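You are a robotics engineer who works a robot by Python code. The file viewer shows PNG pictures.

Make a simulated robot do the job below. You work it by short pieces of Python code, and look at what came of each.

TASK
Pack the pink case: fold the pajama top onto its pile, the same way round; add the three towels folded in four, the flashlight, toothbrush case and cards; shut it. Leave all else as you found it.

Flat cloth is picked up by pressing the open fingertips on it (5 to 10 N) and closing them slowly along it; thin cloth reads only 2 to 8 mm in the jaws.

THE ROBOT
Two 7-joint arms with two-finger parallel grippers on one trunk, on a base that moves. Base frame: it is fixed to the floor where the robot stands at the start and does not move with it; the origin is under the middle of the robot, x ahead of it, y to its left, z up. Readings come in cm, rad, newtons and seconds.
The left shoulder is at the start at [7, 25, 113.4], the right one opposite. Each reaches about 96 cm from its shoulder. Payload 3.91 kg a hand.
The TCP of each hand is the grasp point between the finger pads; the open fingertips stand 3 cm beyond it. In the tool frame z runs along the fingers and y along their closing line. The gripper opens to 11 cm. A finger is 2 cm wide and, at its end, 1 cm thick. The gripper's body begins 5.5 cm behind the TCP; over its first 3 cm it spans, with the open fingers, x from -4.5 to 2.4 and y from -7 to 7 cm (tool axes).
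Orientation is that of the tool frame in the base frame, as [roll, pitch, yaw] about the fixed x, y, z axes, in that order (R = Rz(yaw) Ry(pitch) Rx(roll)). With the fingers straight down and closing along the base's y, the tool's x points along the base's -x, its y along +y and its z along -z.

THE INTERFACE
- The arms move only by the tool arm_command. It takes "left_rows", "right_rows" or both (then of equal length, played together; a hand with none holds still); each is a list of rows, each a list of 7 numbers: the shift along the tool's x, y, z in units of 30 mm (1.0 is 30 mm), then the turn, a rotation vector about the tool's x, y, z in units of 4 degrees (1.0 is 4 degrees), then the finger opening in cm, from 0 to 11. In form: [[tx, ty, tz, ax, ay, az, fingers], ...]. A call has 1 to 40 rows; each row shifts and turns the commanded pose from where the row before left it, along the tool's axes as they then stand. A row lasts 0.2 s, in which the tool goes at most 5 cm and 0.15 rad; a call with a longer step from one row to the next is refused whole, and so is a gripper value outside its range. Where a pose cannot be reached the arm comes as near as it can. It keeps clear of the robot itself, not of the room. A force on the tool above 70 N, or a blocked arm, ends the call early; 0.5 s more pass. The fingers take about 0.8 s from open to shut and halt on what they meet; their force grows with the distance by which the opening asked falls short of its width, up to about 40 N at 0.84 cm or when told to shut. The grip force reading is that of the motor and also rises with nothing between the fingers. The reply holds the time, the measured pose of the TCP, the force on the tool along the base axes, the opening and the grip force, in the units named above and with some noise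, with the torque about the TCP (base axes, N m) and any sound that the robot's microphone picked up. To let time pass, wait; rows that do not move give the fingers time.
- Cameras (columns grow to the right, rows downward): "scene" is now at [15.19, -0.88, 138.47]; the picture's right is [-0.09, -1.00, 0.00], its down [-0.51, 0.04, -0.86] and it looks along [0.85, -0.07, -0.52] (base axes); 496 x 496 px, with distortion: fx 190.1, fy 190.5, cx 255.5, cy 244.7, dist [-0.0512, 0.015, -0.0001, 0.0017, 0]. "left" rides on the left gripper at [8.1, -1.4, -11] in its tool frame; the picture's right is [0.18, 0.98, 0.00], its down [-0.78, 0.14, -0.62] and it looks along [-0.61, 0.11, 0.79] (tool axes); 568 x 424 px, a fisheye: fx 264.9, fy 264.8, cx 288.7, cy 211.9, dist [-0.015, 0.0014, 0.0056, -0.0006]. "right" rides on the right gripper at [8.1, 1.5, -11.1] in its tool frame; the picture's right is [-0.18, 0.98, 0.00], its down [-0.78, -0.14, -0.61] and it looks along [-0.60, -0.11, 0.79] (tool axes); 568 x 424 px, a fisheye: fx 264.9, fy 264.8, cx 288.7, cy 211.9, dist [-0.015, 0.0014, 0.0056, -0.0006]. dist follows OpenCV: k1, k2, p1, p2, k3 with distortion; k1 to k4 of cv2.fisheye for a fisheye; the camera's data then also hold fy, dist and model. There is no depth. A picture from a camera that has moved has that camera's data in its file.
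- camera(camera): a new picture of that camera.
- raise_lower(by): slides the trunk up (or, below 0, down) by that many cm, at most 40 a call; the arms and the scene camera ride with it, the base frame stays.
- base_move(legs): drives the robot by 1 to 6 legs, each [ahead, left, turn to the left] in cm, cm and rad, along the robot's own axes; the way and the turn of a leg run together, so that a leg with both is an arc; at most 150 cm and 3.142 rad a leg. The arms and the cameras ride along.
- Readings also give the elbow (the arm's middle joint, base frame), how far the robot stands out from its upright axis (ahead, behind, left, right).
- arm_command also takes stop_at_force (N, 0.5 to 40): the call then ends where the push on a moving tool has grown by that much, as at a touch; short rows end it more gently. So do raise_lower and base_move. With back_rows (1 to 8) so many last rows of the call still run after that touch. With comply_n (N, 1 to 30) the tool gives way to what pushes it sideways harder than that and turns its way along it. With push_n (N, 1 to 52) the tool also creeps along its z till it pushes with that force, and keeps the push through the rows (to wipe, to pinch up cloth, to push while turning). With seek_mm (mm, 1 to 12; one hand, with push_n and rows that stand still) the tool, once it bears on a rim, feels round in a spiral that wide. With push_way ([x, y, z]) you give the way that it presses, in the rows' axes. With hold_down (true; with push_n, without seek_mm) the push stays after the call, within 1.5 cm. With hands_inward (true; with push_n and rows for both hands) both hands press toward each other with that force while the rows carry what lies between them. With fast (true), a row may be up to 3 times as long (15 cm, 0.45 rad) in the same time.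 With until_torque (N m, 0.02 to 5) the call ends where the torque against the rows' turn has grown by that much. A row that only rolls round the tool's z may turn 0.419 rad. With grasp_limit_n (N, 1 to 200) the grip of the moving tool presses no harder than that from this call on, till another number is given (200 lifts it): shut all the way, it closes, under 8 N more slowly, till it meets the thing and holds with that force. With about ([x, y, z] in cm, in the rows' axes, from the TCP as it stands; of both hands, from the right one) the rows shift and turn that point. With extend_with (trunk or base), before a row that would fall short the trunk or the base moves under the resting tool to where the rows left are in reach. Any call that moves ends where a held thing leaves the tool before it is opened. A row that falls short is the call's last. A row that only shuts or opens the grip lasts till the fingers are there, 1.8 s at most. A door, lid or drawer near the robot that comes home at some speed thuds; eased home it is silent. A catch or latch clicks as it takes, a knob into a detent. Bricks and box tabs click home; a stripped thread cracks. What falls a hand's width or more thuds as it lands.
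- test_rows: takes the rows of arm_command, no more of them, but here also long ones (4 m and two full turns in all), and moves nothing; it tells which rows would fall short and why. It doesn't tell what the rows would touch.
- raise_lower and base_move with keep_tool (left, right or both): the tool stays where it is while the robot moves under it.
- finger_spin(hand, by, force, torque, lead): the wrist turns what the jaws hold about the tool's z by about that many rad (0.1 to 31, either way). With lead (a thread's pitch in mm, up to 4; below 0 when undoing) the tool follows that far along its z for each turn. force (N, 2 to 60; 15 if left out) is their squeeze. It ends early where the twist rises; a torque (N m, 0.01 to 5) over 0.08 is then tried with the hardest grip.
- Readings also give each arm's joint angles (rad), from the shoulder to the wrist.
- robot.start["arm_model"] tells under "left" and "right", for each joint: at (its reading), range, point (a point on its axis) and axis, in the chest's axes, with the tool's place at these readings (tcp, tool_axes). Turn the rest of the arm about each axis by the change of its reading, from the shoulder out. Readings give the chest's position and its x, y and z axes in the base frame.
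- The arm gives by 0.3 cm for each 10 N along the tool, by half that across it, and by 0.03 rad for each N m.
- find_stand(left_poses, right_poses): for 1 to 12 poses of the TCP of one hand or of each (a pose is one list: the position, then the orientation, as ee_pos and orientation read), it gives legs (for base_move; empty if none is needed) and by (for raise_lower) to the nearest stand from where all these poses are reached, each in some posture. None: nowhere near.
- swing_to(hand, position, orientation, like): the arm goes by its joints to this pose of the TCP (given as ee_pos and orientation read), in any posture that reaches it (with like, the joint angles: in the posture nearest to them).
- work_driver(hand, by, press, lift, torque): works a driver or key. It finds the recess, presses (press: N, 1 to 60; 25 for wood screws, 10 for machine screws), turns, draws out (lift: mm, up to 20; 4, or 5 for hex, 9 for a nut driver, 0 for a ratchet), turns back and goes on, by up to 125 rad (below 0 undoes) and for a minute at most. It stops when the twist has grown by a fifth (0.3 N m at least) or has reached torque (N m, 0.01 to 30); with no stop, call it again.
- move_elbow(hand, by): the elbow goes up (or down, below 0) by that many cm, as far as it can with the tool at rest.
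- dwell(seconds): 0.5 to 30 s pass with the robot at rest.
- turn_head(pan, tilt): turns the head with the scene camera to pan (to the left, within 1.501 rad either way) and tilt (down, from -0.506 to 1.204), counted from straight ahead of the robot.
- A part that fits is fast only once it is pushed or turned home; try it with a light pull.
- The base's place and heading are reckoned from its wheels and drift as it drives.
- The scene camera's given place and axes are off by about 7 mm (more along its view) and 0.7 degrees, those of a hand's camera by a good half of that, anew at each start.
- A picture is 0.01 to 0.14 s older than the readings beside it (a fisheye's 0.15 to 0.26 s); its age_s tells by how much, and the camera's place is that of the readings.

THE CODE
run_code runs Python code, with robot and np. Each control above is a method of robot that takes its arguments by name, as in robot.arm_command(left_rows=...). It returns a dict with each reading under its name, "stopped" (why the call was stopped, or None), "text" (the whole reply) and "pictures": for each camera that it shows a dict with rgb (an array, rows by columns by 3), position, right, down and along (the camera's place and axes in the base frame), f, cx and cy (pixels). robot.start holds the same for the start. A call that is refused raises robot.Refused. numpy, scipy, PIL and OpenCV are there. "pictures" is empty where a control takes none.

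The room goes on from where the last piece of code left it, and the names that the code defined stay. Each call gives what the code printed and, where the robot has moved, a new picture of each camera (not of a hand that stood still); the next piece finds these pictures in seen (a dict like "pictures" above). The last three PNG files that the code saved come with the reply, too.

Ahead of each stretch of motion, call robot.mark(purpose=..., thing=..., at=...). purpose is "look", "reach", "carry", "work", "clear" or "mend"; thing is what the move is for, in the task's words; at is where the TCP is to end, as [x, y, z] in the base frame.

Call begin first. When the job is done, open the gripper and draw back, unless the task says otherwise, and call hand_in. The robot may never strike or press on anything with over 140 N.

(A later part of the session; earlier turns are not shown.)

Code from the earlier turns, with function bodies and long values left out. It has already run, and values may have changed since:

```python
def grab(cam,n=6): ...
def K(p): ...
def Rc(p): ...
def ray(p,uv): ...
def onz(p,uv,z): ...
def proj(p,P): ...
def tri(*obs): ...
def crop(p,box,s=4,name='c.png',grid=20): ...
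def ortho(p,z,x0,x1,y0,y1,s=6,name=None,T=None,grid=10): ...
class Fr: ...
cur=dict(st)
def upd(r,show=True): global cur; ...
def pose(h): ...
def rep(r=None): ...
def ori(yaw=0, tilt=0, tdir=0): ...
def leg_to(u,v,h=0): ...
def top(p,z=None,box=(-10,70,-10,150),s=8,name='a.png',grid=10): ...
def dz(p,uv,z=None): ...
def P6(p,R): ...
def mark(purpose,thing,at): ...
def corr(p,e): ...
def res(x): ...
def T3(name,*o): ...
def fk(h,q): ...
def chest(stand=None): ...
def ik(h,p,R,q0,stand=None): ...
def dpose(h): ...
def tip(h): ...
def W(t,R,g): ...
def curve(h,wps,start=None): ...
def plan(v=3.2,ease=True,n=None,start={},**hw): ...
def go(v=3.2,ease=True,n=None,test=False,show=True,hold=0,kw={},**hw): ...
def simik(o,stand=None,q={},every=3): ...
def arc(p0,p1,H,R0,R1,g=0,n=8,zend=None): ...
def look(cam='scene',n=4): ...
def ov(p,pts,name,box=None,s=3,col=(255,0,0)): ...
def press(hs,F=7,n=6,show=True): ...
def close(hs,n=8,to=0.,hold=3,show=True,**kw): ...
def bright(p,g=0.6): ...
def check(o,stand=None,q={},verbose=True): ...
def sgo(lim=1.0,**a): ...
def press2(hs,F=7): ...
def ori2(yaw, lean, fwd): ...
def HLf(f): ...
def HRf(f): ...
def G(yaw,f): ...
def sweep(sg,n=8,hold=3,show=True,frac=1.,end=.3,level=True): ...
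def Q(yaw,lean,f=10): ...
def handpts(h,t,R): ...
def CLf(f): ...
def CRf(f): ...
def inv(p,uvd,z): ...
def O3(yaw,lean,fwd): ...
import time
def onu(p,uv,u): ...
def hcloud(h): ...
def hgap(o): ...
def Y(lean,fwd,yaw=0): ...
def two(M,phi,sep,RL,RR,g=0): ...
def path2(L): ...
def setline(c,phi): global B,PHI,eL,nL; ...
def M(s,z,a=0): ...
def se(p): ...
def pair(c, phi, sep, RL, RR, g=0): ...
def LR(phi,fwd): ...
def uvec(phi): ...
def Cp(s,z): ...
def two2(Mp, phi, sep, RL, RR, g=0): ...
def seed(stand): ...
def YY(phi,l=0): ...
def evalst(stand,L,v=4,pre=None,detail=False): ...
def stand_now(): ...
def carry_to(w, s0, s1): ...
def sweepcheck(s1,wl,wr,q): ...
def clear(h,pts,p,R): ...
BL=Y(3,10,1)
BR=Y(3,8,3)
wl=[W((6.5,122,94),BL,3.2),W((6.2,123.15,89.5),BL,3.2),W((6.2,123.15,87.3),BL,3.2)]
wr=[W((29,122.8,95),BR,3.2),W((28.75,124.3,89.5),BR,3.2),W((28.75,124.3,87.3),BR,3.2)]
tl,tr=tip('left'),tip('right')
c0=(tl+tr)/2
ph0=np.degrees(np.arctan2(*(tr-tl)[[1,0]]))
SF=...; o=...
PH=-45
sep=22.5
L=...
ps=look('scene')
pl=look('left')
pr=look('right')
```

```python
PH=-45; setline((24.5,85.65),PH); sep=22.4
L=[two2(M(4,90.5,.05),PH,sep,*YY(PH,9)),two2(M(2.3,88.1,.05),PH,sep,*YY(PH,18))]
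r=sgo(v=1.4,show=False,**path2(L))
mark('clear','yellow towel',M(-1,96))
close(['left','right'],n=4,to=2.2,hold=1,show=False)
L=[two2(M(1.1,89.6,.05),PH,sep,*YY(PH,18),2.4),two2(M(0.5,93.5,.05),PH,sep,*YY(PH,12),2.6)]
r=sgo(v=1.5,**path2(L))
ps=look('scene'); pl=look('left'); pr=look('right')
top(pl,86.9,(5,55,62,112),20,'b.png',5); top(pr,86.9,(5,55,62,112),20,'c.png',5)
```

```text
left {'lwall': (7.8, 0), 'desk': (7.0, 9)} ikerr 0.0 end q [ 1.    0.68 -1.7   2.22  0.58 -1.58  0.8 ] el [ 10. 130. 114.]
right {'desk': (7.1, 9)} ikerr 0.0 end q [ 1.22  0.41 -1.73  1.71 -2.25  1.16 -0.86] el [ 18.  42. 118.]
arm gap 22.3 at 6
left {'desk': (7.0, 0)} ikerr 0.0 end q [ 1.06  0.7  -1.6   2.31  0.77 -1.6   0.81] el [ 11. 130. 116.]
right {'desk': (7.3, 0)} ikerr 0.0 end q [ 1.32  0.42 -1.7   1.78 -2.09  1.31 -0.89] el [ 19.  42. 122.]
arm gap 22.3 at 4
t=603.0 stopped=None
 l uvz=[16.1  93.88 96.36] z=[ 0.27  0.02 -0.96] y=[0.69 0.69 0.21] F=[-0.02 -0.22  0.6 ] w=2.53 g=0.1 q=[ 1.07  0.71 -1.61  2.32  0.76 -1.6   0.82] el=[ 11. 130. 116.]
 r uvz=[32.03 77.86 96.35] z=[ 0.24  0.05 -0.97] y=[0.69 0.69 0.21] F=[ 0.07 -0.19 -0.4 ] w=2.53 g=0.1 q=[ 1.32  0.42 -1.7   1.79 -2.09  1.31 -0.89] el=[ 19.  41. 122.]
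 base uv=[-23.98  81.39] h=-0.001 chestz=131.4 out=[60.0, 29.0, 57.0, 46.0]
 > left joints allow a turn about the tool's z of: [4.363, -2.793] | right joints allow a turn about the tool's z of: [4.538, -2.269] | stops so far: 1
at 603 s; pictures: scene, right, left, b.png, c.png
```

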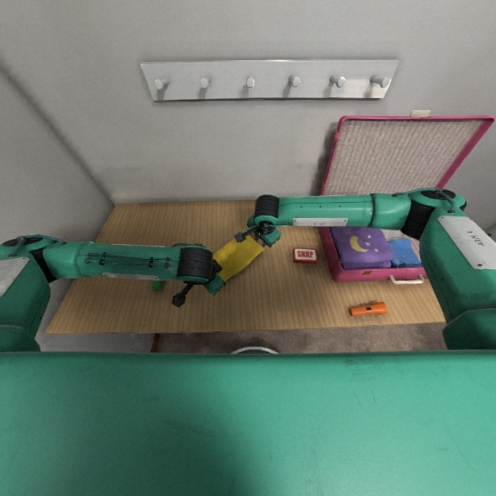

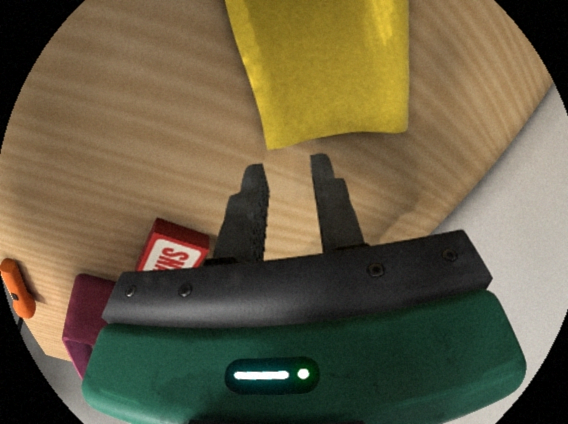

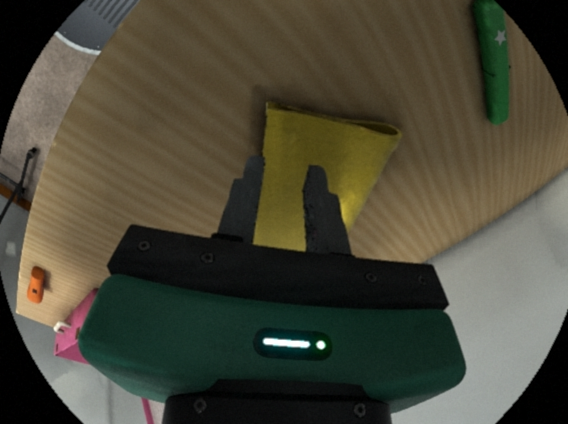

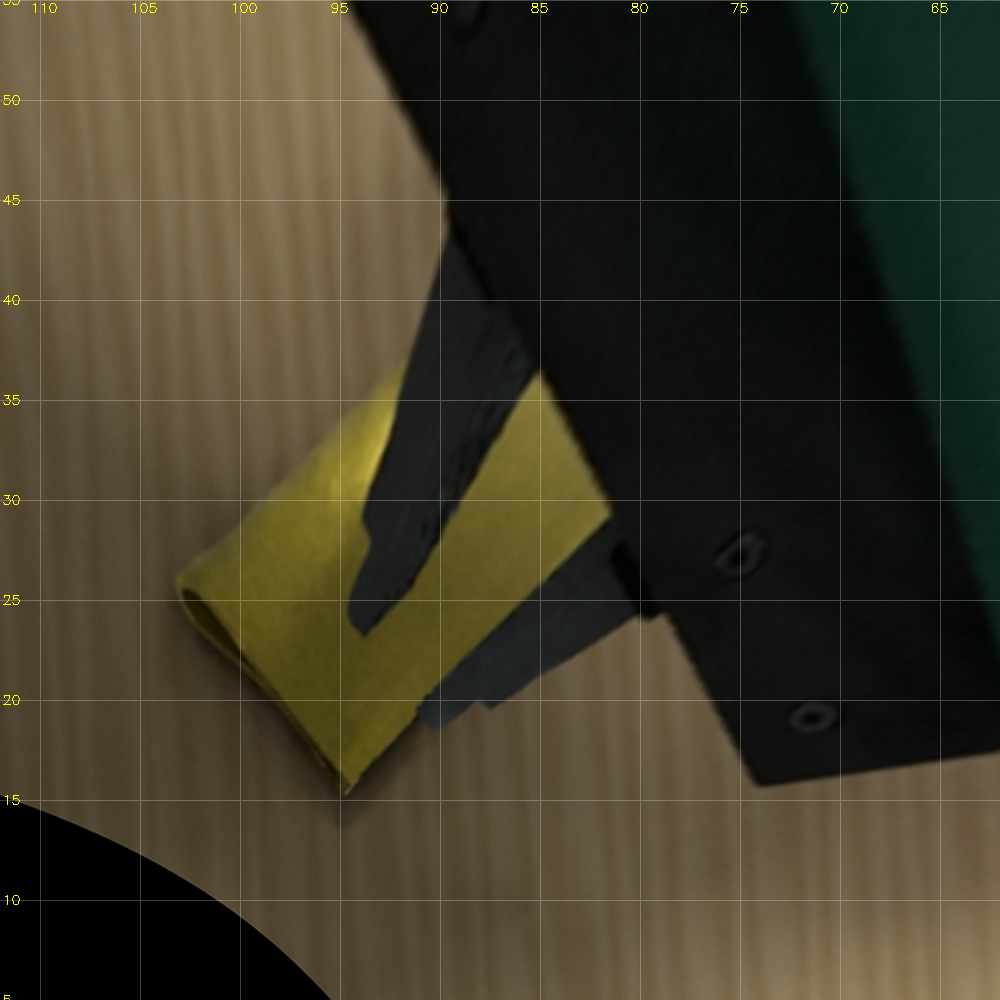

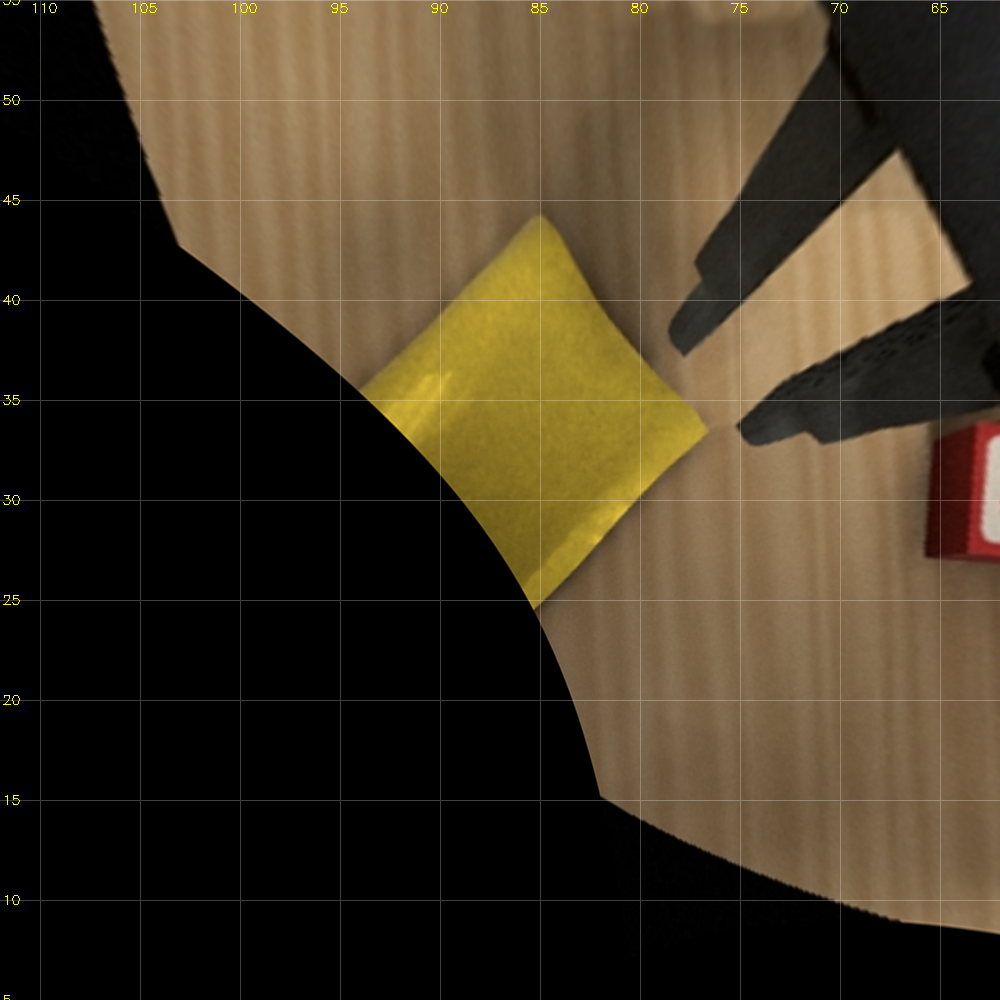

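```python
ph=-50.5; e=uvec(ph); c=np.array([38.55,80.3,0])-e*1.2
L=[(W((28,100,97),O3(-5,-10,5),3.2),W((31,76,95.5),O3(-12,20,2),3.2)),(W((40,92,96),O3(-38,-16,-3),3.4),W((32.5,77,94.5),O3(-42,25,-4),3.4)),
   pair(c+[0,0,92],ph,10.4,*LR(ph,-6),3.4),pair(c+[0,0,89.4],ph,9.4,*LR(ph,-7),3.4),pair(c+[0,0,87.4],ph,9.2,*LR(ph,-7),3.4)]
o=go(v=2.8,test=True,**path2(L)); check(o); hg=hgap(o)
if hg>3:
    mark('reach','yellow towel',c+[0,0,90])
    sgo(v=2.8,**path2(L))
    pl=look('left'); pr=look('right'); crop(bright(pl,.7),(200,80,400,240),4,'a.png',20); crop(bright(pr,.7),(200,60,400,240),4,'b.png',20)
```

```text
25 rows; every row is in reach
left {'lwall': (6.4, 9), 'desk': (7.5, 25)} ikerr 0.0 end q [ 1.23  0.14 -1.58  0.87  1.63 -1.47 -1.72] el [ 21. 110. 118.]
right {'desk': (5.9, 25), 'rim': (6.4, 25)} ikerr 0.0 end q [ 0.95  0.53 -1.4   1.71 -2.22  1.05  0.53] el [ 12.  38. 111.]
arm gap 11.3 at 25
hand gap min 4.0 at 25; end 4.0
left {'lwall': (6.4, 9), 'desk': (7.5, 25)} ikerr 0.0 end q [ 1.23  0.14 -1.58  0.87  1.63 -1.47 -1.72] el [ 21. 110. 118.]
right {'desk': (5.9, 25), 'rim': (6.4, 25)} ikerr 0.0 end q [ 0.95  0.53 -1.4   1.71 -2.22  1.05  0.53] el [ 12.  38. 111.]
arm gap 11.3 at 25
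t=609.1 stopped=None
 l uvz=[42.28 84.46 90.18] z=[-0.3  -0.09 -0.95] y=[ 0.63 -0.77 -0.12] F=[ 0.12 -0.6   0.7 ] w=3.45 g=0.1 q=[ 1.24  0.15 -1.6   0.9   1.64 -1.46 -1.7 ] el=[ 21. 110. 118.]
 r uvz=[33.52 77.28 90.12] z=[ 0.26  0.35 -0.9 ] y=[ 0.63 -0.77 -0.12] F=[-0.17 -0.39 -0.5 ] w=3.45 g=0.0 q=[ 0.95  0.53 -1.4   1.73 -2.24  1.06  0.54] el=[ 12.  38. 111.]
 base uv=[-23.98  81.38] h=-0.001 chestz=131.4 out=[78.0, 29.0, 37.0, 51.0]
 > left joints allow a turn about the tool's z of: [1.222, -4.712] | right joints allow a turn about the tool's z of: [3.142, -4.363] | stops so far: 1
at 609 s; pictures: scene, right, left, a.png, b.png
```

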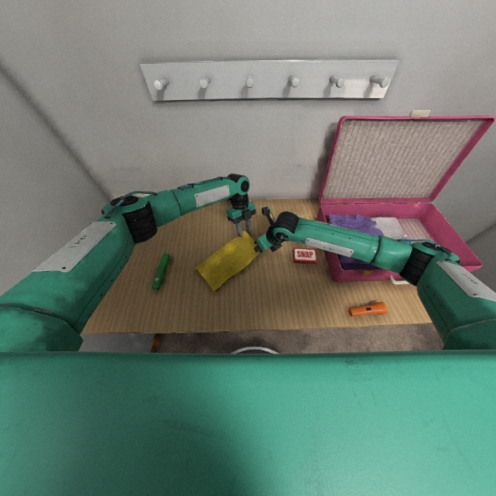

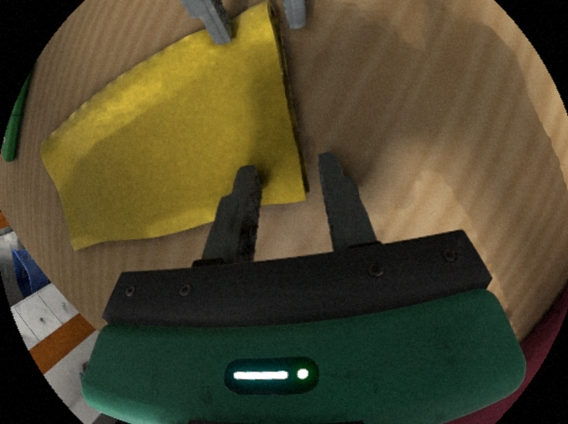

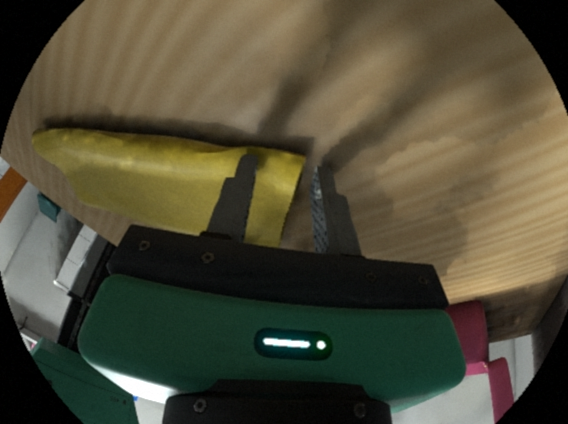

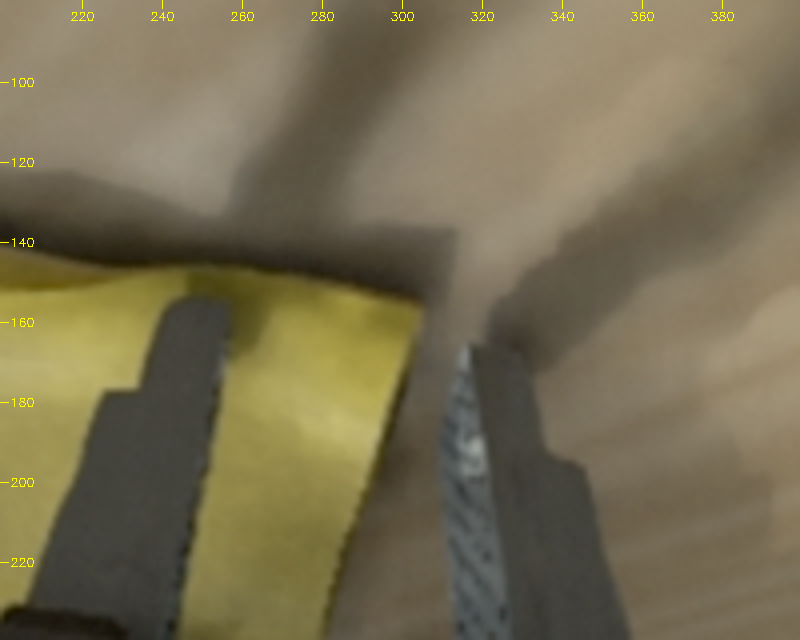

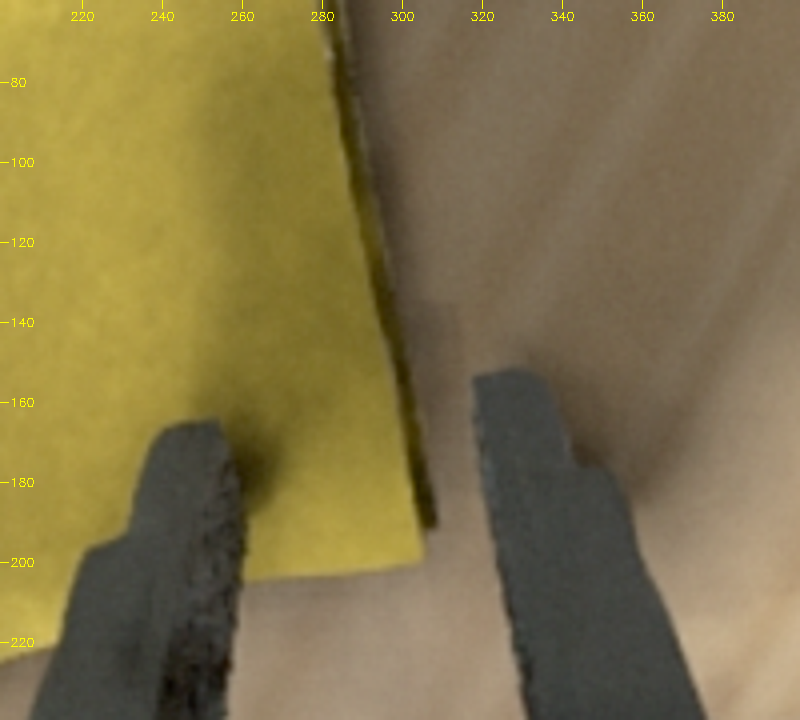

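```python
mark('work','yellow towel',c+[0,0,90])
press2(['left','right'],6)
sweep({'left':-1,'right':-1},n=8,hold=3,end=.5)
tl,tr=tip('left'),tip('right'); print(tl,tr)
c0=(tl+tr)/2; sep=np.linalg.norm((tl-tr)[:2])-.1; print(sep)
near=np.array([20.6,99.0,0]); e=(near-c0)*[1,1,0]; Ls=np.linalg.norm(e); e/=Ls; print(Ls)
assert cur['left_gripper_width']>.25 and cur['right_gripper_width']>.25
L=[pair(Cp(s,z),ph,sep,*LR(ph,f)) for s,z,f in [(.3,89,-6),(2,92.5,-3),(6,95.5,2),(11,96.3,7),(16,94,12)]]
mark('work','yellow towel',Cp(16,97))
r=sgo(v=1.6,**path2(L))
pl=look('left'); pr=look('right')
top(bright(pr,.7),86.9,(10,40,80,110),30,'c.png',2)
```

```text
pressed [('left', array([41.43, 84.26, 86.92]), 6.5), ('right', array([34.56, 78.53, 86.95]), 6.4)]
t=613.5 stopped=None
 l uvz=[41.39 85.54 89.73] z=[-0.3  -0.1  -0.95] y=[ 0.63 -0.76 -0.12] F=[ 0.77 -1.74  5.4 ] w=0.87 g=40.5 q=[ 1.23  0.19 -1.6   0.95  1.63 -1.46 -1.69] el=[ 21. 112. 118.]
 r uvz=[33.03 78.53 89.71] z=[ 0.26  0.36 -0.9 ] y=[ 0.63 -0.77 -0.12] F=[ 1.72 -2.55  8.2 ] w=0.85 g=21.6 q=[ 0.94  0.5  -1.4   1.72 -2.27  1.06  0.56] el=[ 12.  38. 110.]
 base uv=[-23.98  81.38] h=-0.001 chestz=131.4 out=[77.0, 29.0, 38.0, 50.0]
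 > left joints allow a turn about the tool's z of: [1.222, -4.712] | right joints allow a turn about the tool's z of: [3.142, -4.538] | stops so far: 1
[40.49 85.25 86.88] [33.83 79.6  87.02]
8.634246805007608
23.42554270197385
left {'desk': (7.0, 0)} ikerr 0.0 end q [ 1.19  0.82 -1.51  1.8   1.55 -1.19 -1.56] el [ 10. 134. 121.]
right {'desk': (5.5, 0), 'rim': (6.3, 0)} ikerr 0.0 end q [ 1.03  0.16 -1.58  1.92 -2.58  1.61  0.97] el [ 17.  52. 111.]
arm gap 10.8 at 3
t=617.8 stopped=None
 l uvz=[29.44 97.66 96.62] z=[-0.1  -0.34 -0.94] y=[ 0.62 -0.76  0.21] F=[-0.1  -0.57  0.5 ] w=0.90 g=40.1 q=[ 1.2   0.82 -1.52  1.81  1.55 -1.18 -1.55] el=[ 10. 134. 121.]
 r uvz=[21.06 90.8  96.29] z=[ 0.44  0.12 -0.89] y=[ 0.63 -0.75  0.21] F=[ 0.29 -0.21 -0.3 ] w=0.78 g=18.7 q=[ 1.02  0.15 -1.58  1.93 -2.59  1.62  0.97] el=[ 17.  52. 111.]
 base uv=[-23.98  81.39] h=-0.001 chestz=131.3 out=[62.0, 29.0, 60.0, 35.0]
 > left joints allow a turn about the tool's z of: [1.396, -4.538] | right joints allow a turn about the tool's z of: [2.269, -4.363] | stops so far: 1
at 618 s; pictures: scene, right, left, c.png
```

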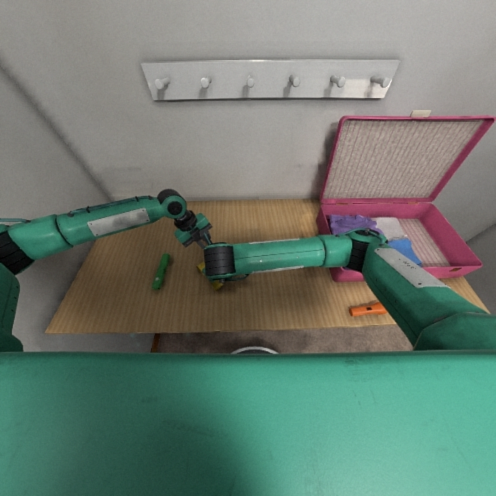

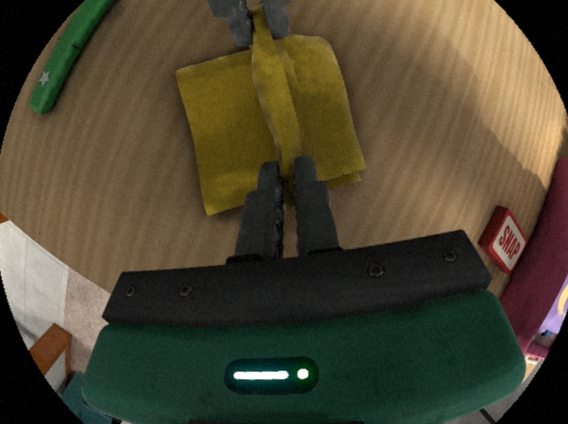

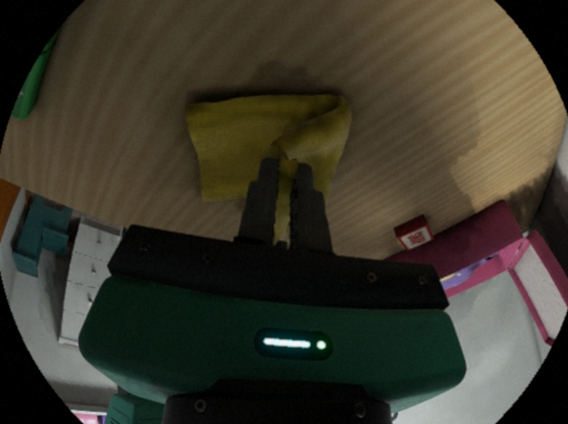

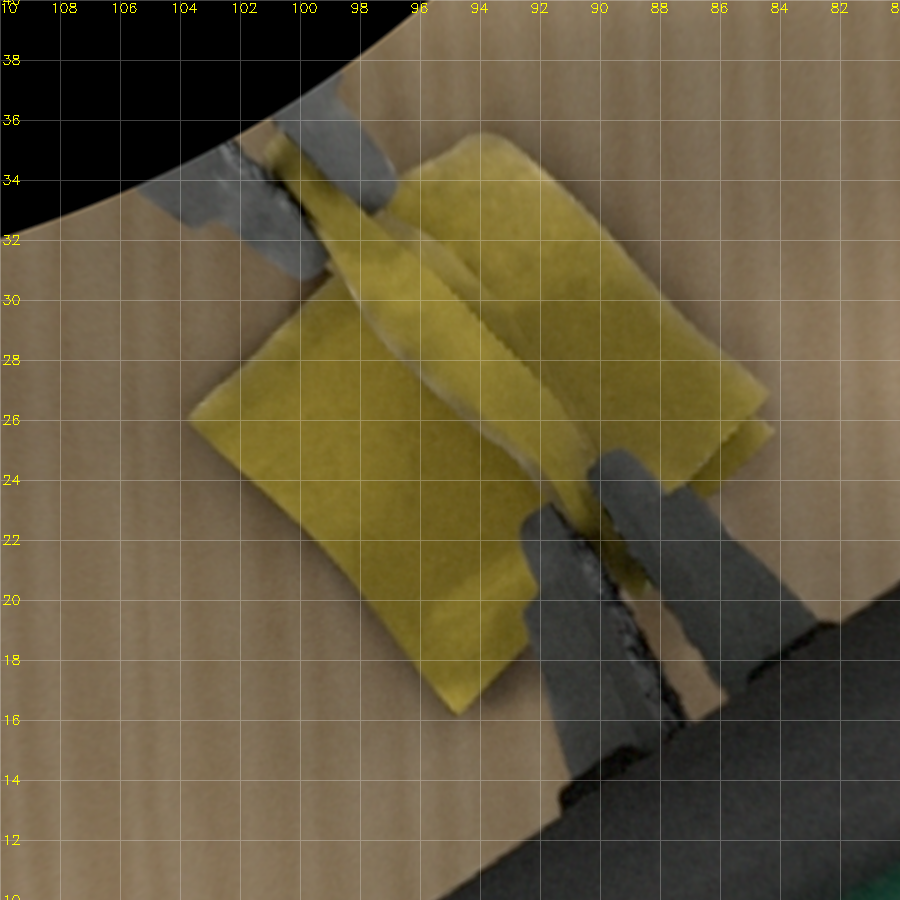

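```python
near=np.array([21.1,99.25,0]); ph=-49.5; e=uvec(-46); sep=8.5
L=[pair(near+e*4+[0,0,91],-50,sep,*LR(-50,17)),pair(near+e*2.2+[0,0,88.7],ph,sep,*LR(ph,21))]
r=sgo(v=1.3,show=False,**path2(L))
mark('clear','yellow towel',near+[0,0,97])
close(['left','right'],n=4,to=2.4,hold=1,show=False)
L=[pair(near+e*1.1+[0,0,90.3],ph,sep+.6,*LR(ph,21),2.6),pair(near+e*.9+[0,0,94.5],ph,sep+3,*LR(ph,14),2.8)]
r=sgo(v=1.5,**path2(L))
pl=look('left'); pr=look('right')
top(bright(pr,.7),87.5,(10,40,80,110),30,'c.png',2); crop(bright(pl,.6),(200,40,480,240),3.5,'b.png',20)
```

```text
left {'lwall': (5.3, 8), 'desk': (6.6, 8)} ikerr 0.0 end q [ 1.04  0.98 -1.53  1.88  1.49 -0.93 -1.68] el [  4. 138. 119.]
right {'desk': (5.1, 8), 'rim': (6.8, 5)} ikerr 0.0 end q [ 0.97 -0.   -1.73  1.79 -2.74  1.68  1.02] el [ 16.  58. 109.]
arm gap 10.6 at 6
left {'lwall': (4.3, 3), 'desk': (6.5, 0)} ikerr 0.0 end q [ 1.16  0.99 -1.5   1.92  1.57 -1.14 -1.62] el [  5. 139. 122.]
right {'desk': (5.2, 0)} ikerr 0.0 end q [ 1.17  0.01 -1.75  1.94 -2.5   1.63  1.19] el [ 20.  58. 115.]
arm gap 10.6 at 0
t=632.9 stopped=None
 l uvz=[ 26.37 103.48  97.27] z=[-0.07 -0.37 -0.93] y=[ 0.63 -0.74  0.24] F=[-0.27 -0.42  0.6 ] w=2.65 g=0.0 q=[ 1.15  1.   -1.49  1.93  1.57 -1.15 -1.62] el=[  5. 139. 122.]
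 r uvz=[15.87 94.54 97.08] z=[ 0.47  0.1  -0.88] y=[ 0.63 -0.74  0.25] F=[ 0.29 -0.21 -0.6 ] w=2.74 g=0.0 q=[ 1.19 -0.   -1.78  1.95 -2.49  1.63  1.23] el=[ 20.  58. 116.]
 base uv=[-23.98  81.39] h=-0.001 chestz=131.4 out=[59.0, 29.0, 65.0, 31.0]
 > left joints allow a turn about the tool's z of: [1.222, -4.538] | right joints allow a turn about the tool's z of: [2.094, -3.316] | stops so far: 1
at 633 s; pictures: scene, right, left, c.png, b.png
```

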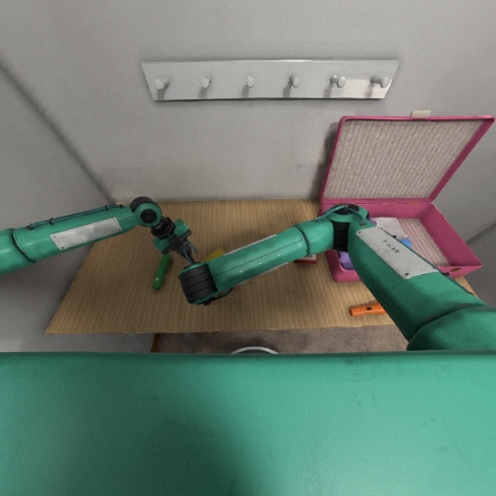

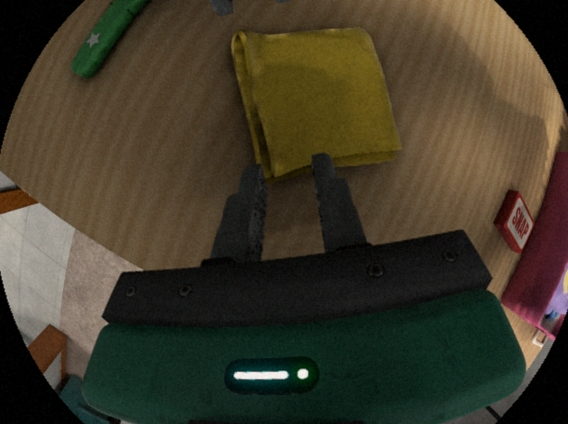

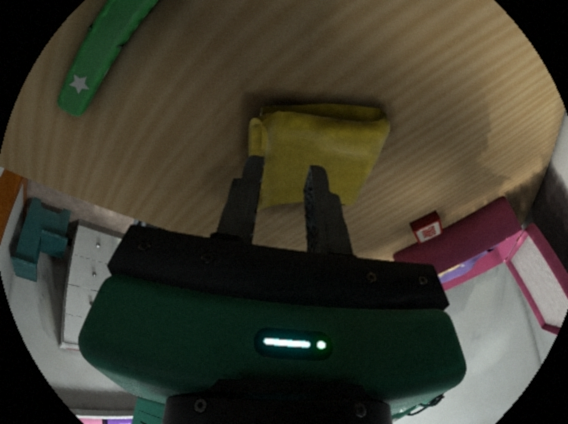

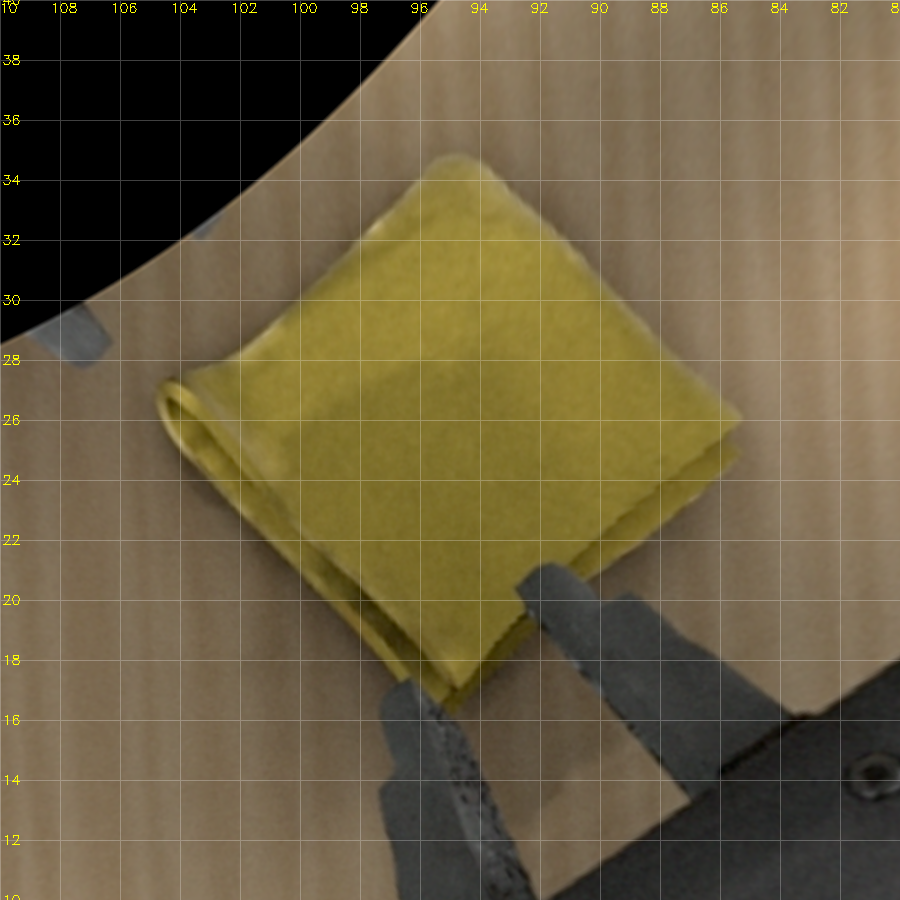

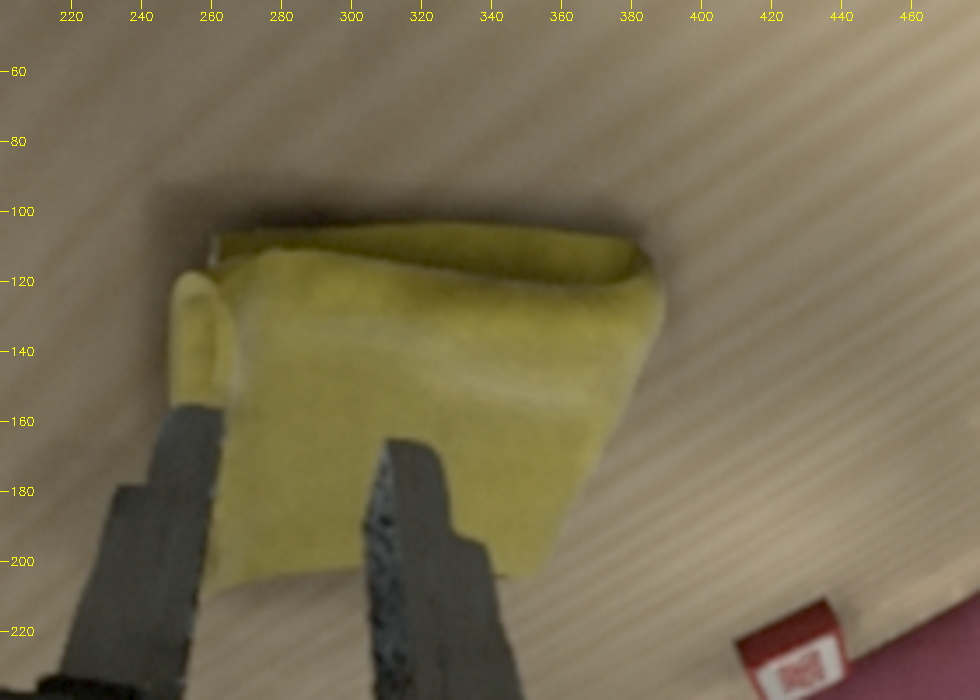

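```python
pk=-45; PK=O3(pk,0,-10); c=np.array([29.7,90.0,0])-uvec(pk)*1.4
wl=[W((27,109,99),O3(-10,-8,10),3.6),W((25.5,114,100),O3(45,0,10),4.6),W((24,116.3,98),Y(6,8),5.2)]
wr=[W((19,93.5,95),O3(-48,20,8),3.2),W((24,92,95),O3(-46,10,-2),3.6),W(c+[0,0,92.5],PK,3.8)]
o=go(test=True,left=wl,right=wr); m,g,out=check(o); hg=hgap(o)
if hg>3 and m>1.5:
    mark('reach','yellow towel',c+[0,0,90])
    sgo(left=wl,right=wr)
    pr=look('right'); pl=look('left')
    top(bright(pr,.7),87.5,(12,42,76,106),30,'a.png',2); top(bright(pl,.7),88.3,(10,40,102,132),30,'b.png',2)
```

```text
26 rows; every row is in reach
left {'lwall': (0.7, 26)} ikerr 0.0 end q [ 1.13  1.2  -1.41  2.15  1.13 -1.46  0.97] el [ -2. 143. 125.]
right {} ikerr 0.0 end q [ 1.18  0.13 -1.51  1.44 -1.8   1.44  0.51] el [ 20.  53. 116.]
arm gap 13.8 at 0
hand gap min 6.2 at 3; end 11.3
at 633 s; pictures: scene
```

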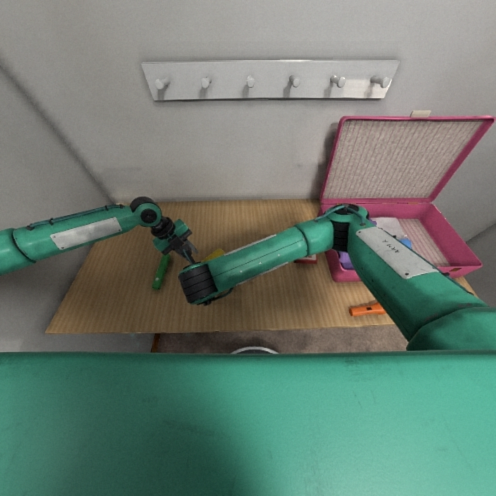

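```python
wl=[W((31,107,100),O3(-20,-10,8),3.6),W((38,110,102),O3(25,-3,8),4.6),W((43,111,102),Y(3,6,-15),5.2)]
o=go(test=True,left=wl,right=wr); m,g,out=check(o); hg=hgap(o)
if hg>3 and m>2.5:
    mark('reach','yellow towel',c+[0,0,90])
    sgo(left=wl,right=wr)
    pr=look('right'); pl=look('left')
    top(bright(pr,.7),87.5,(12,42,76,106),30,'a.png',2)
```

```text
24 rows; every row is in reach
left {'lwall': (4.0, 4)} ikerr 0.0 end q [ 1.33  0.81 -1.4   1.55  1.31 -1.49  0.47] el [ 12. 134. 125.]
right {} ikerr 0.0 end q [ 1.18  0.13 -1.51  1.44 -1.8   1.44  0.51] el [ 20.  53. 116.]
arm gap 13.8 at 0
hand gap min 5.0 at 15; end 6.8
left {'lwall': (4.0, 4)} ikerr 0.0 end q [ 1.33  0.81 -1.4   1.55  1.31 -1.49  0.47] el [ 12. 134. 125.]
right {} ikerr 0.0 end q [ 1.18  0.13 -1.51  1.44 -1.8   1.44  0.51] el [ 20.  53. 116.]
arm gap 13.8 at 0
t=638.0 stopped=None
 l uvz=[ 42.65 110.86 105.  ] z=[ 0.11  0.03 -0.99] y=[0.26 0.96 0.06] F=[-0.12 -0.26  1.1 ] w=5.15 g=0.0 q=[ 1.33  0.81 -1.4   1.57  1.3  -1.5   0.48] el=[ 11. 134. 125.]
 r uvz=[29.08 90.64 95.46] z=[-0.12  0.13 -0.98] y=[ 0.7  -0.69 -0.18] F=[-0.15 -0.16 -0.5 ] w=3.63 g=0.1 q=[ 1.18  0.13 -1.51  1.46 -1.8   1.44  0.52] el=[ 20.  53. 116.]
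 base uv=[-23.98  81.39] h=-0.001 chestz=131.4 out=[70.0, 29.0, 61.0, 35.0]
 > left joints allow a turn about the tool's z of: [3.491, -2.618] | right joints allow a turn about the tool's z of: [2.793, -3.491] | stops so far: 1
at 638 s; pictures: scene, right, left, a.png
```

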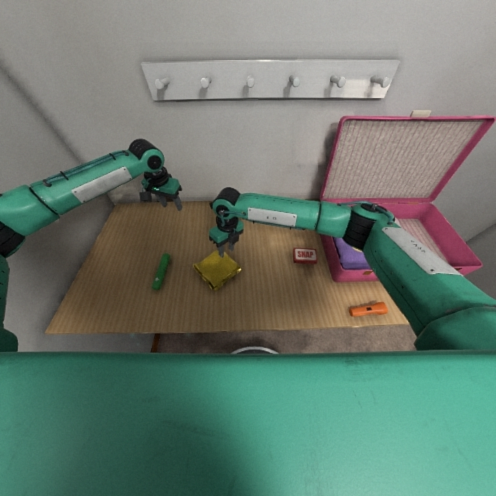

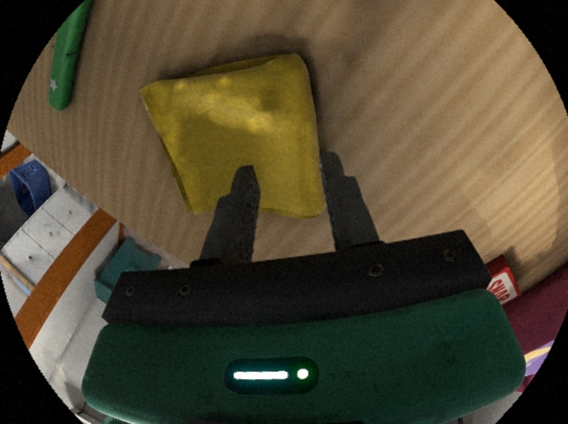

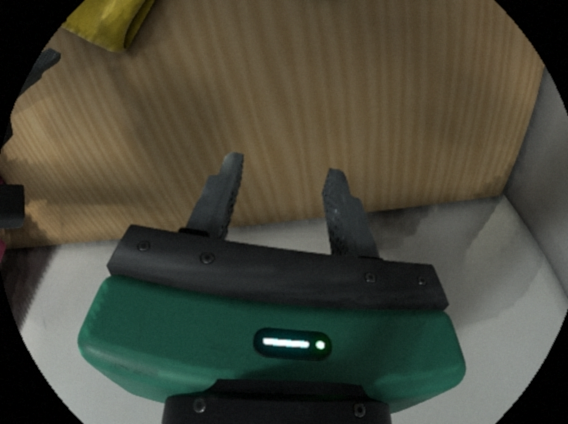

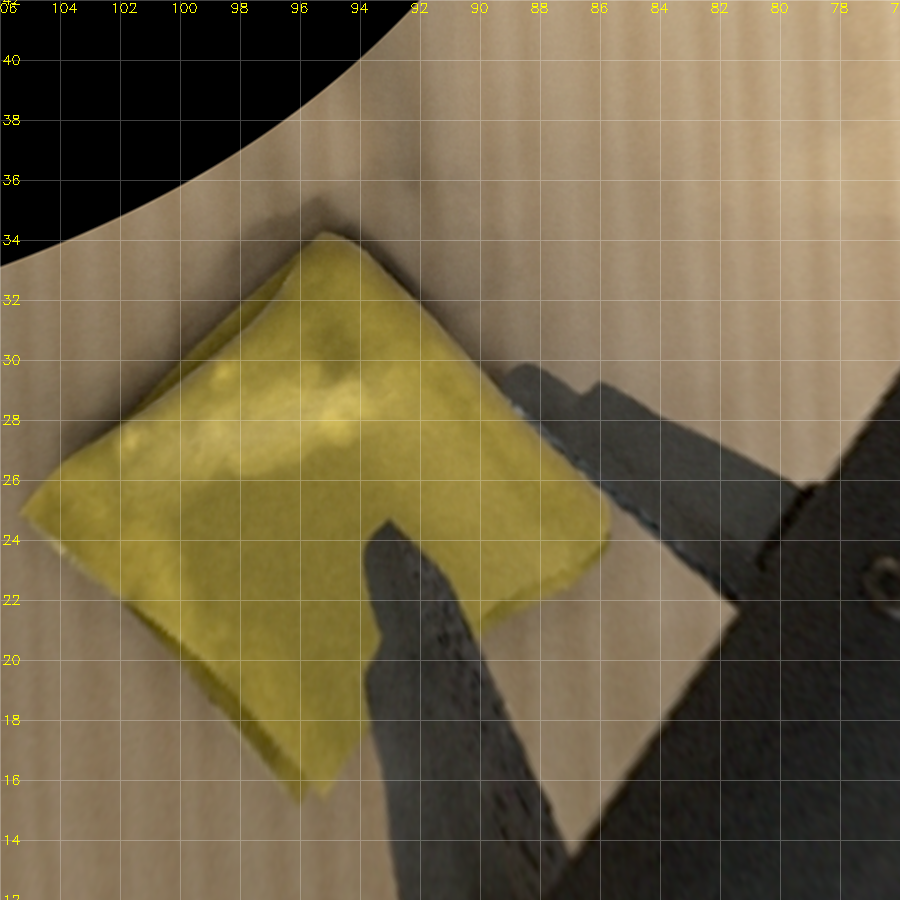

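```python
c=np.array([28.75,90.95,0])
r=sgo(v=1.5,show=False,right=[W(c+[0,0,89.8],PK,3.95),W(c+[0,0,87.5],PK,3.95)])
press2(['right'],6)
sweep({'right':-1},n=8,hold=3,end=.6)
t=tip('right'); print(t); e=uvec(pk); assert cur['right_gripper_width']>.4
mark('carry','yellow towel',(15,22,110))
wr=[W(t+[0,0,2.5]-e*.3,PK,0),W(t+[0,0,8]-e*2.5,O3(pk,0,-5),0),W((24,92,101),O3(pk+5,0,0),0),W((23,80,106),O3(-27,0,0),0),W((20,58,108.5),O3(-12,0,-2),0),W((15,36,108),O3(0,-2,-4),0)]
r=sgo(v=2.8,right=wr,show=False)
r=upd(robot.base_move(legs=[leg_to(-24,67.5)]))
time.sleep(1)
pr=look('right'); ps=look('scene')
top(pr,87,(5,55,-10,50),14,'b.png',5); top(pr,96,(5,55,-10,50),14,'c.png',5); top(ps,88.3,(10,40,102,132),20,'a.png',2)
```

```text
right {} ikerr 0.0 end q [ 1.13  0.11 -1.55  1.38 -1.84  1.37  0.47] el [ 19.  54. 114.]
arm gap 24.4 at 0
pressed [('right', array([28.8 , 90.86, 87.08]), 4.0)]
t=643.0 stopped=None
 l uvz=[ 42.63 110.82 105.09] z=[ 0.12  0.03 -0.99] y=[0.26 0.96 0.06] F=[-0.21 -0.29  1.  ] w=5.15 g=0.1 q=[ 1.33  0.81 -1.4   1.57  1.3  -1.5   0.48] el=[ 11. 134. 125.]
 r uvz=[28.11 91.72 90.41] z=[-0.12  0.12 -0.99] y=[ 0.7  -0.7  -0.17] F=[ 2.98 -1.64 12.5 ] w=0.85 g=35.8 q=[ 1.12  0.09 -1.56  1.4  -1.86  1.37  0.51] el=[ 19.  54. 114.]
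 base uv=[-23.98  81.38] h=-0.001 chestz=131.4 out=[70.0, 29.0, 61.0, 33.0]
 > right joints allow a turn about the tool's z of: [2.967, -3.491] | stops so far: 1
[27.77 92.09 87.45]
right {} ikerr 0.0 end q [ 1.34  1.55 -1.39  2.2  -1.59  1.61 -0.93] el [-14.  16. 131.]
arm gap 22.4 at 4
t=652.5 stopped=None
 l uvz=[ 42.62  97.13 105.08] z=[ 0.11  0.03 -0.99] y=[0.26 0.96 0.06] F=[-0.21 -0.29  0.8 ] w=5.15 g=0.1 q=[ 1.33  0.81 -1.4   1.56  1.3  -1.5   0.48] el=[ 11. 120. 125.]
 r uvz=[ 15.09  22.7  110.68] z=[-0.08 -0.04 -1.  ] y=[ 1.    0.   -0.08] F=[-0.28 -0.11 -0.8 ] w=0.81 g=34.5 q=[ 1.28  1.56 -1.33  2.21 -1.59  1.62 -0.92] el=[-14.   2. 131.]
 base uv=[-23.94  67.48] h=-0.003 chestz=131.4 out=[70.0, 29.0, 60.0, 72.0]
 > stops so far: 1
at 653 s; pictures: scene, right, left, b.png, c.png, a.png
```

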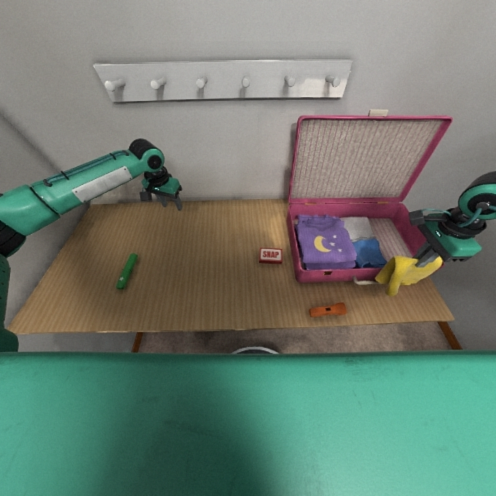

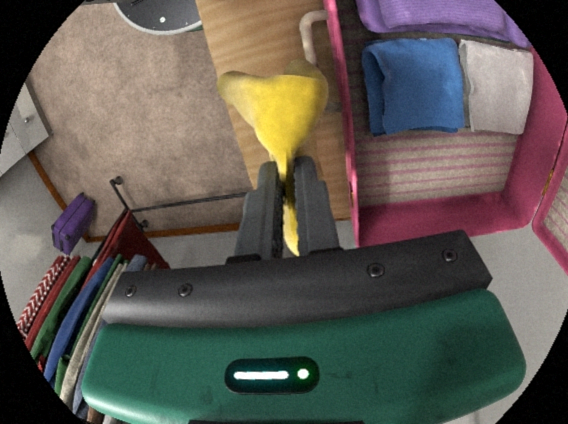

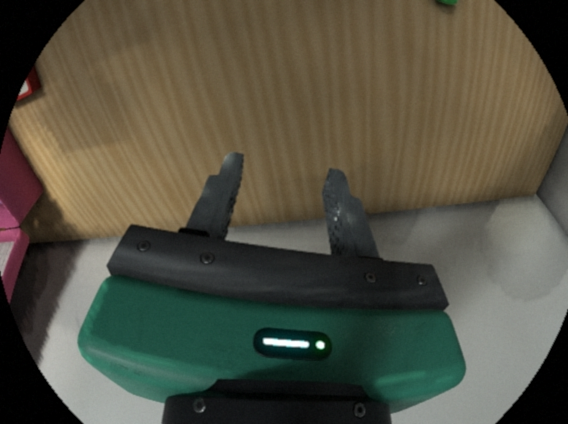

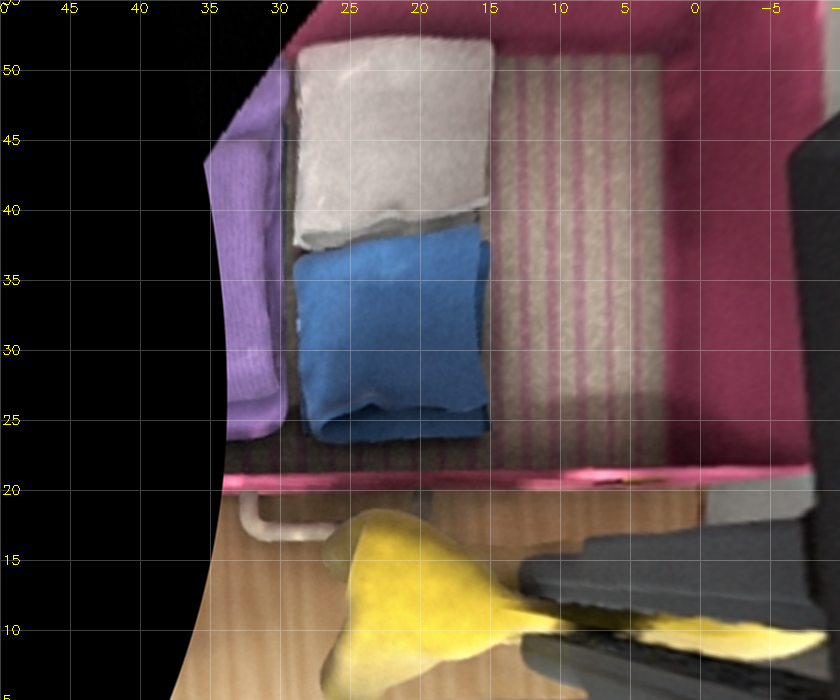

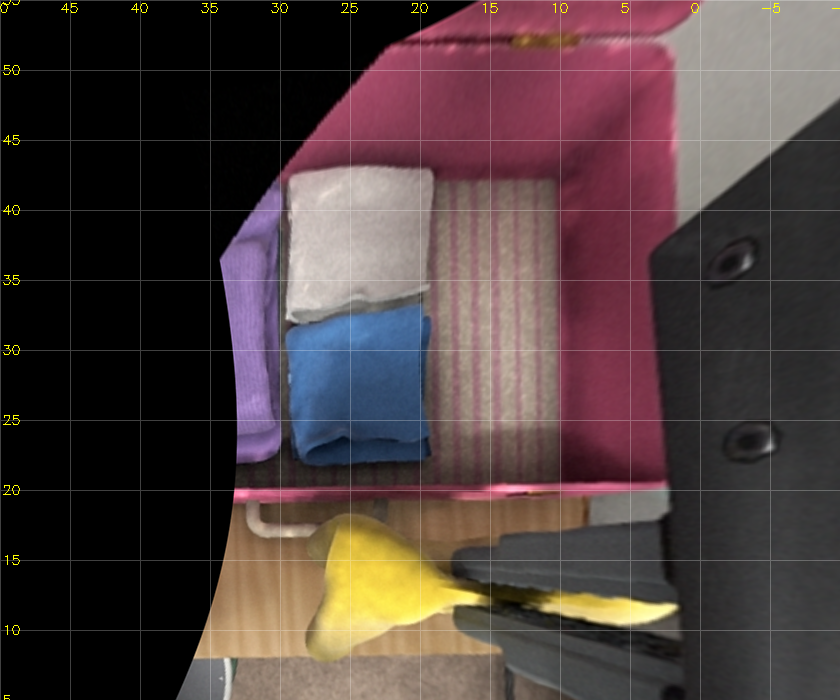

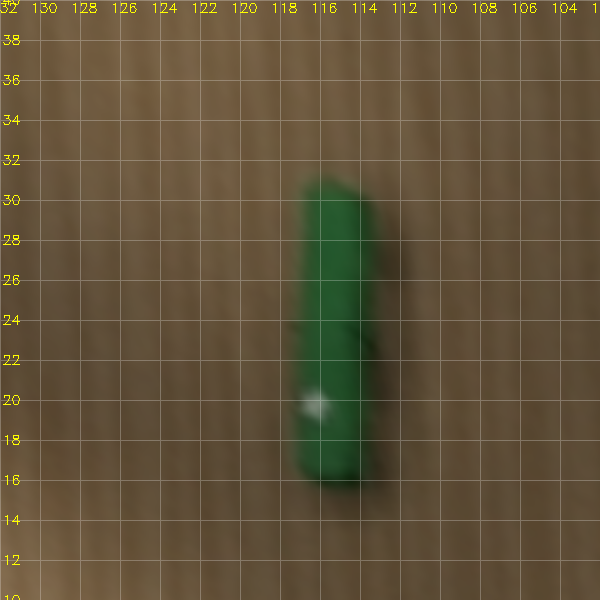

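```python
vv=22.3
wr=[W((15.6,vv,103.8),O3(0,-2,-5),0),W((18.3,vv,100.8),O3(0,-2,-8),0),W((22.8,vv,98.8),O3(0,-2,-12),0),W((27,vv,96.6),O3(0,-2,-17),0),W((31,vv,94.2),O3(0,-2,-21),0),W((34,vv,91.9),O3(0,-2,-24),0)]
mark('carry','yellow towel',(35.2,vv,94.6))
r=sgo(lim=-3.5,v=1.5,right=wr)
pr=look('right'); ps=look('scene')
crop(bright(ps,.8),(330,190,446,310),7,'a.png'); crop(bright(pr,.7),(60,0,420,260),2.7,'b.png',20)
```

```text
right {'rim': (0.5, 21), 'lid': (3.9, 21)} ikerr 0.0 end q [ 1.2   0.87 -1.47  1.2  -1.62  1.72 -1.25] el [  9.  13. 122.]
arm gap 50.0 at 0
t=657.6 stopped=None
 l uvz=[ 42.61  97.18 105.08] z=[ 0.11  0.03 -0.99] y=[0.26 0.96 0.06] F=[-0.29 -0.65  0.9 ] w=5.15 g=0.0 q=[ 1.33  0.81 -1.4   1.57  1.3  -1.5   0.48] el=[ 11. 120. 125.]
 r uvz=[35.21 22.42 94.63] z=[-0.4  -0.04 -0.92] y=[ 0.92  0.   -0.4 ] F=[-0.57  0.1  -0.8 ] w=0.81 g=33.5 q=[ 1.2   0.89 -1.46  1.23 -1.63  1.72 -1.23] el=[  8.  13. 122.]
 base uv=[-23.94  67.49] h=-0.003 chestz=131.4 out=[73.0, 29.0, 61.0, 62.0]
 > right joints allow a turn about the tool's z of: [4.189, -1.745] | stops so far: 1
at 658 s; pictures: scene, right, a.png, b.png
```

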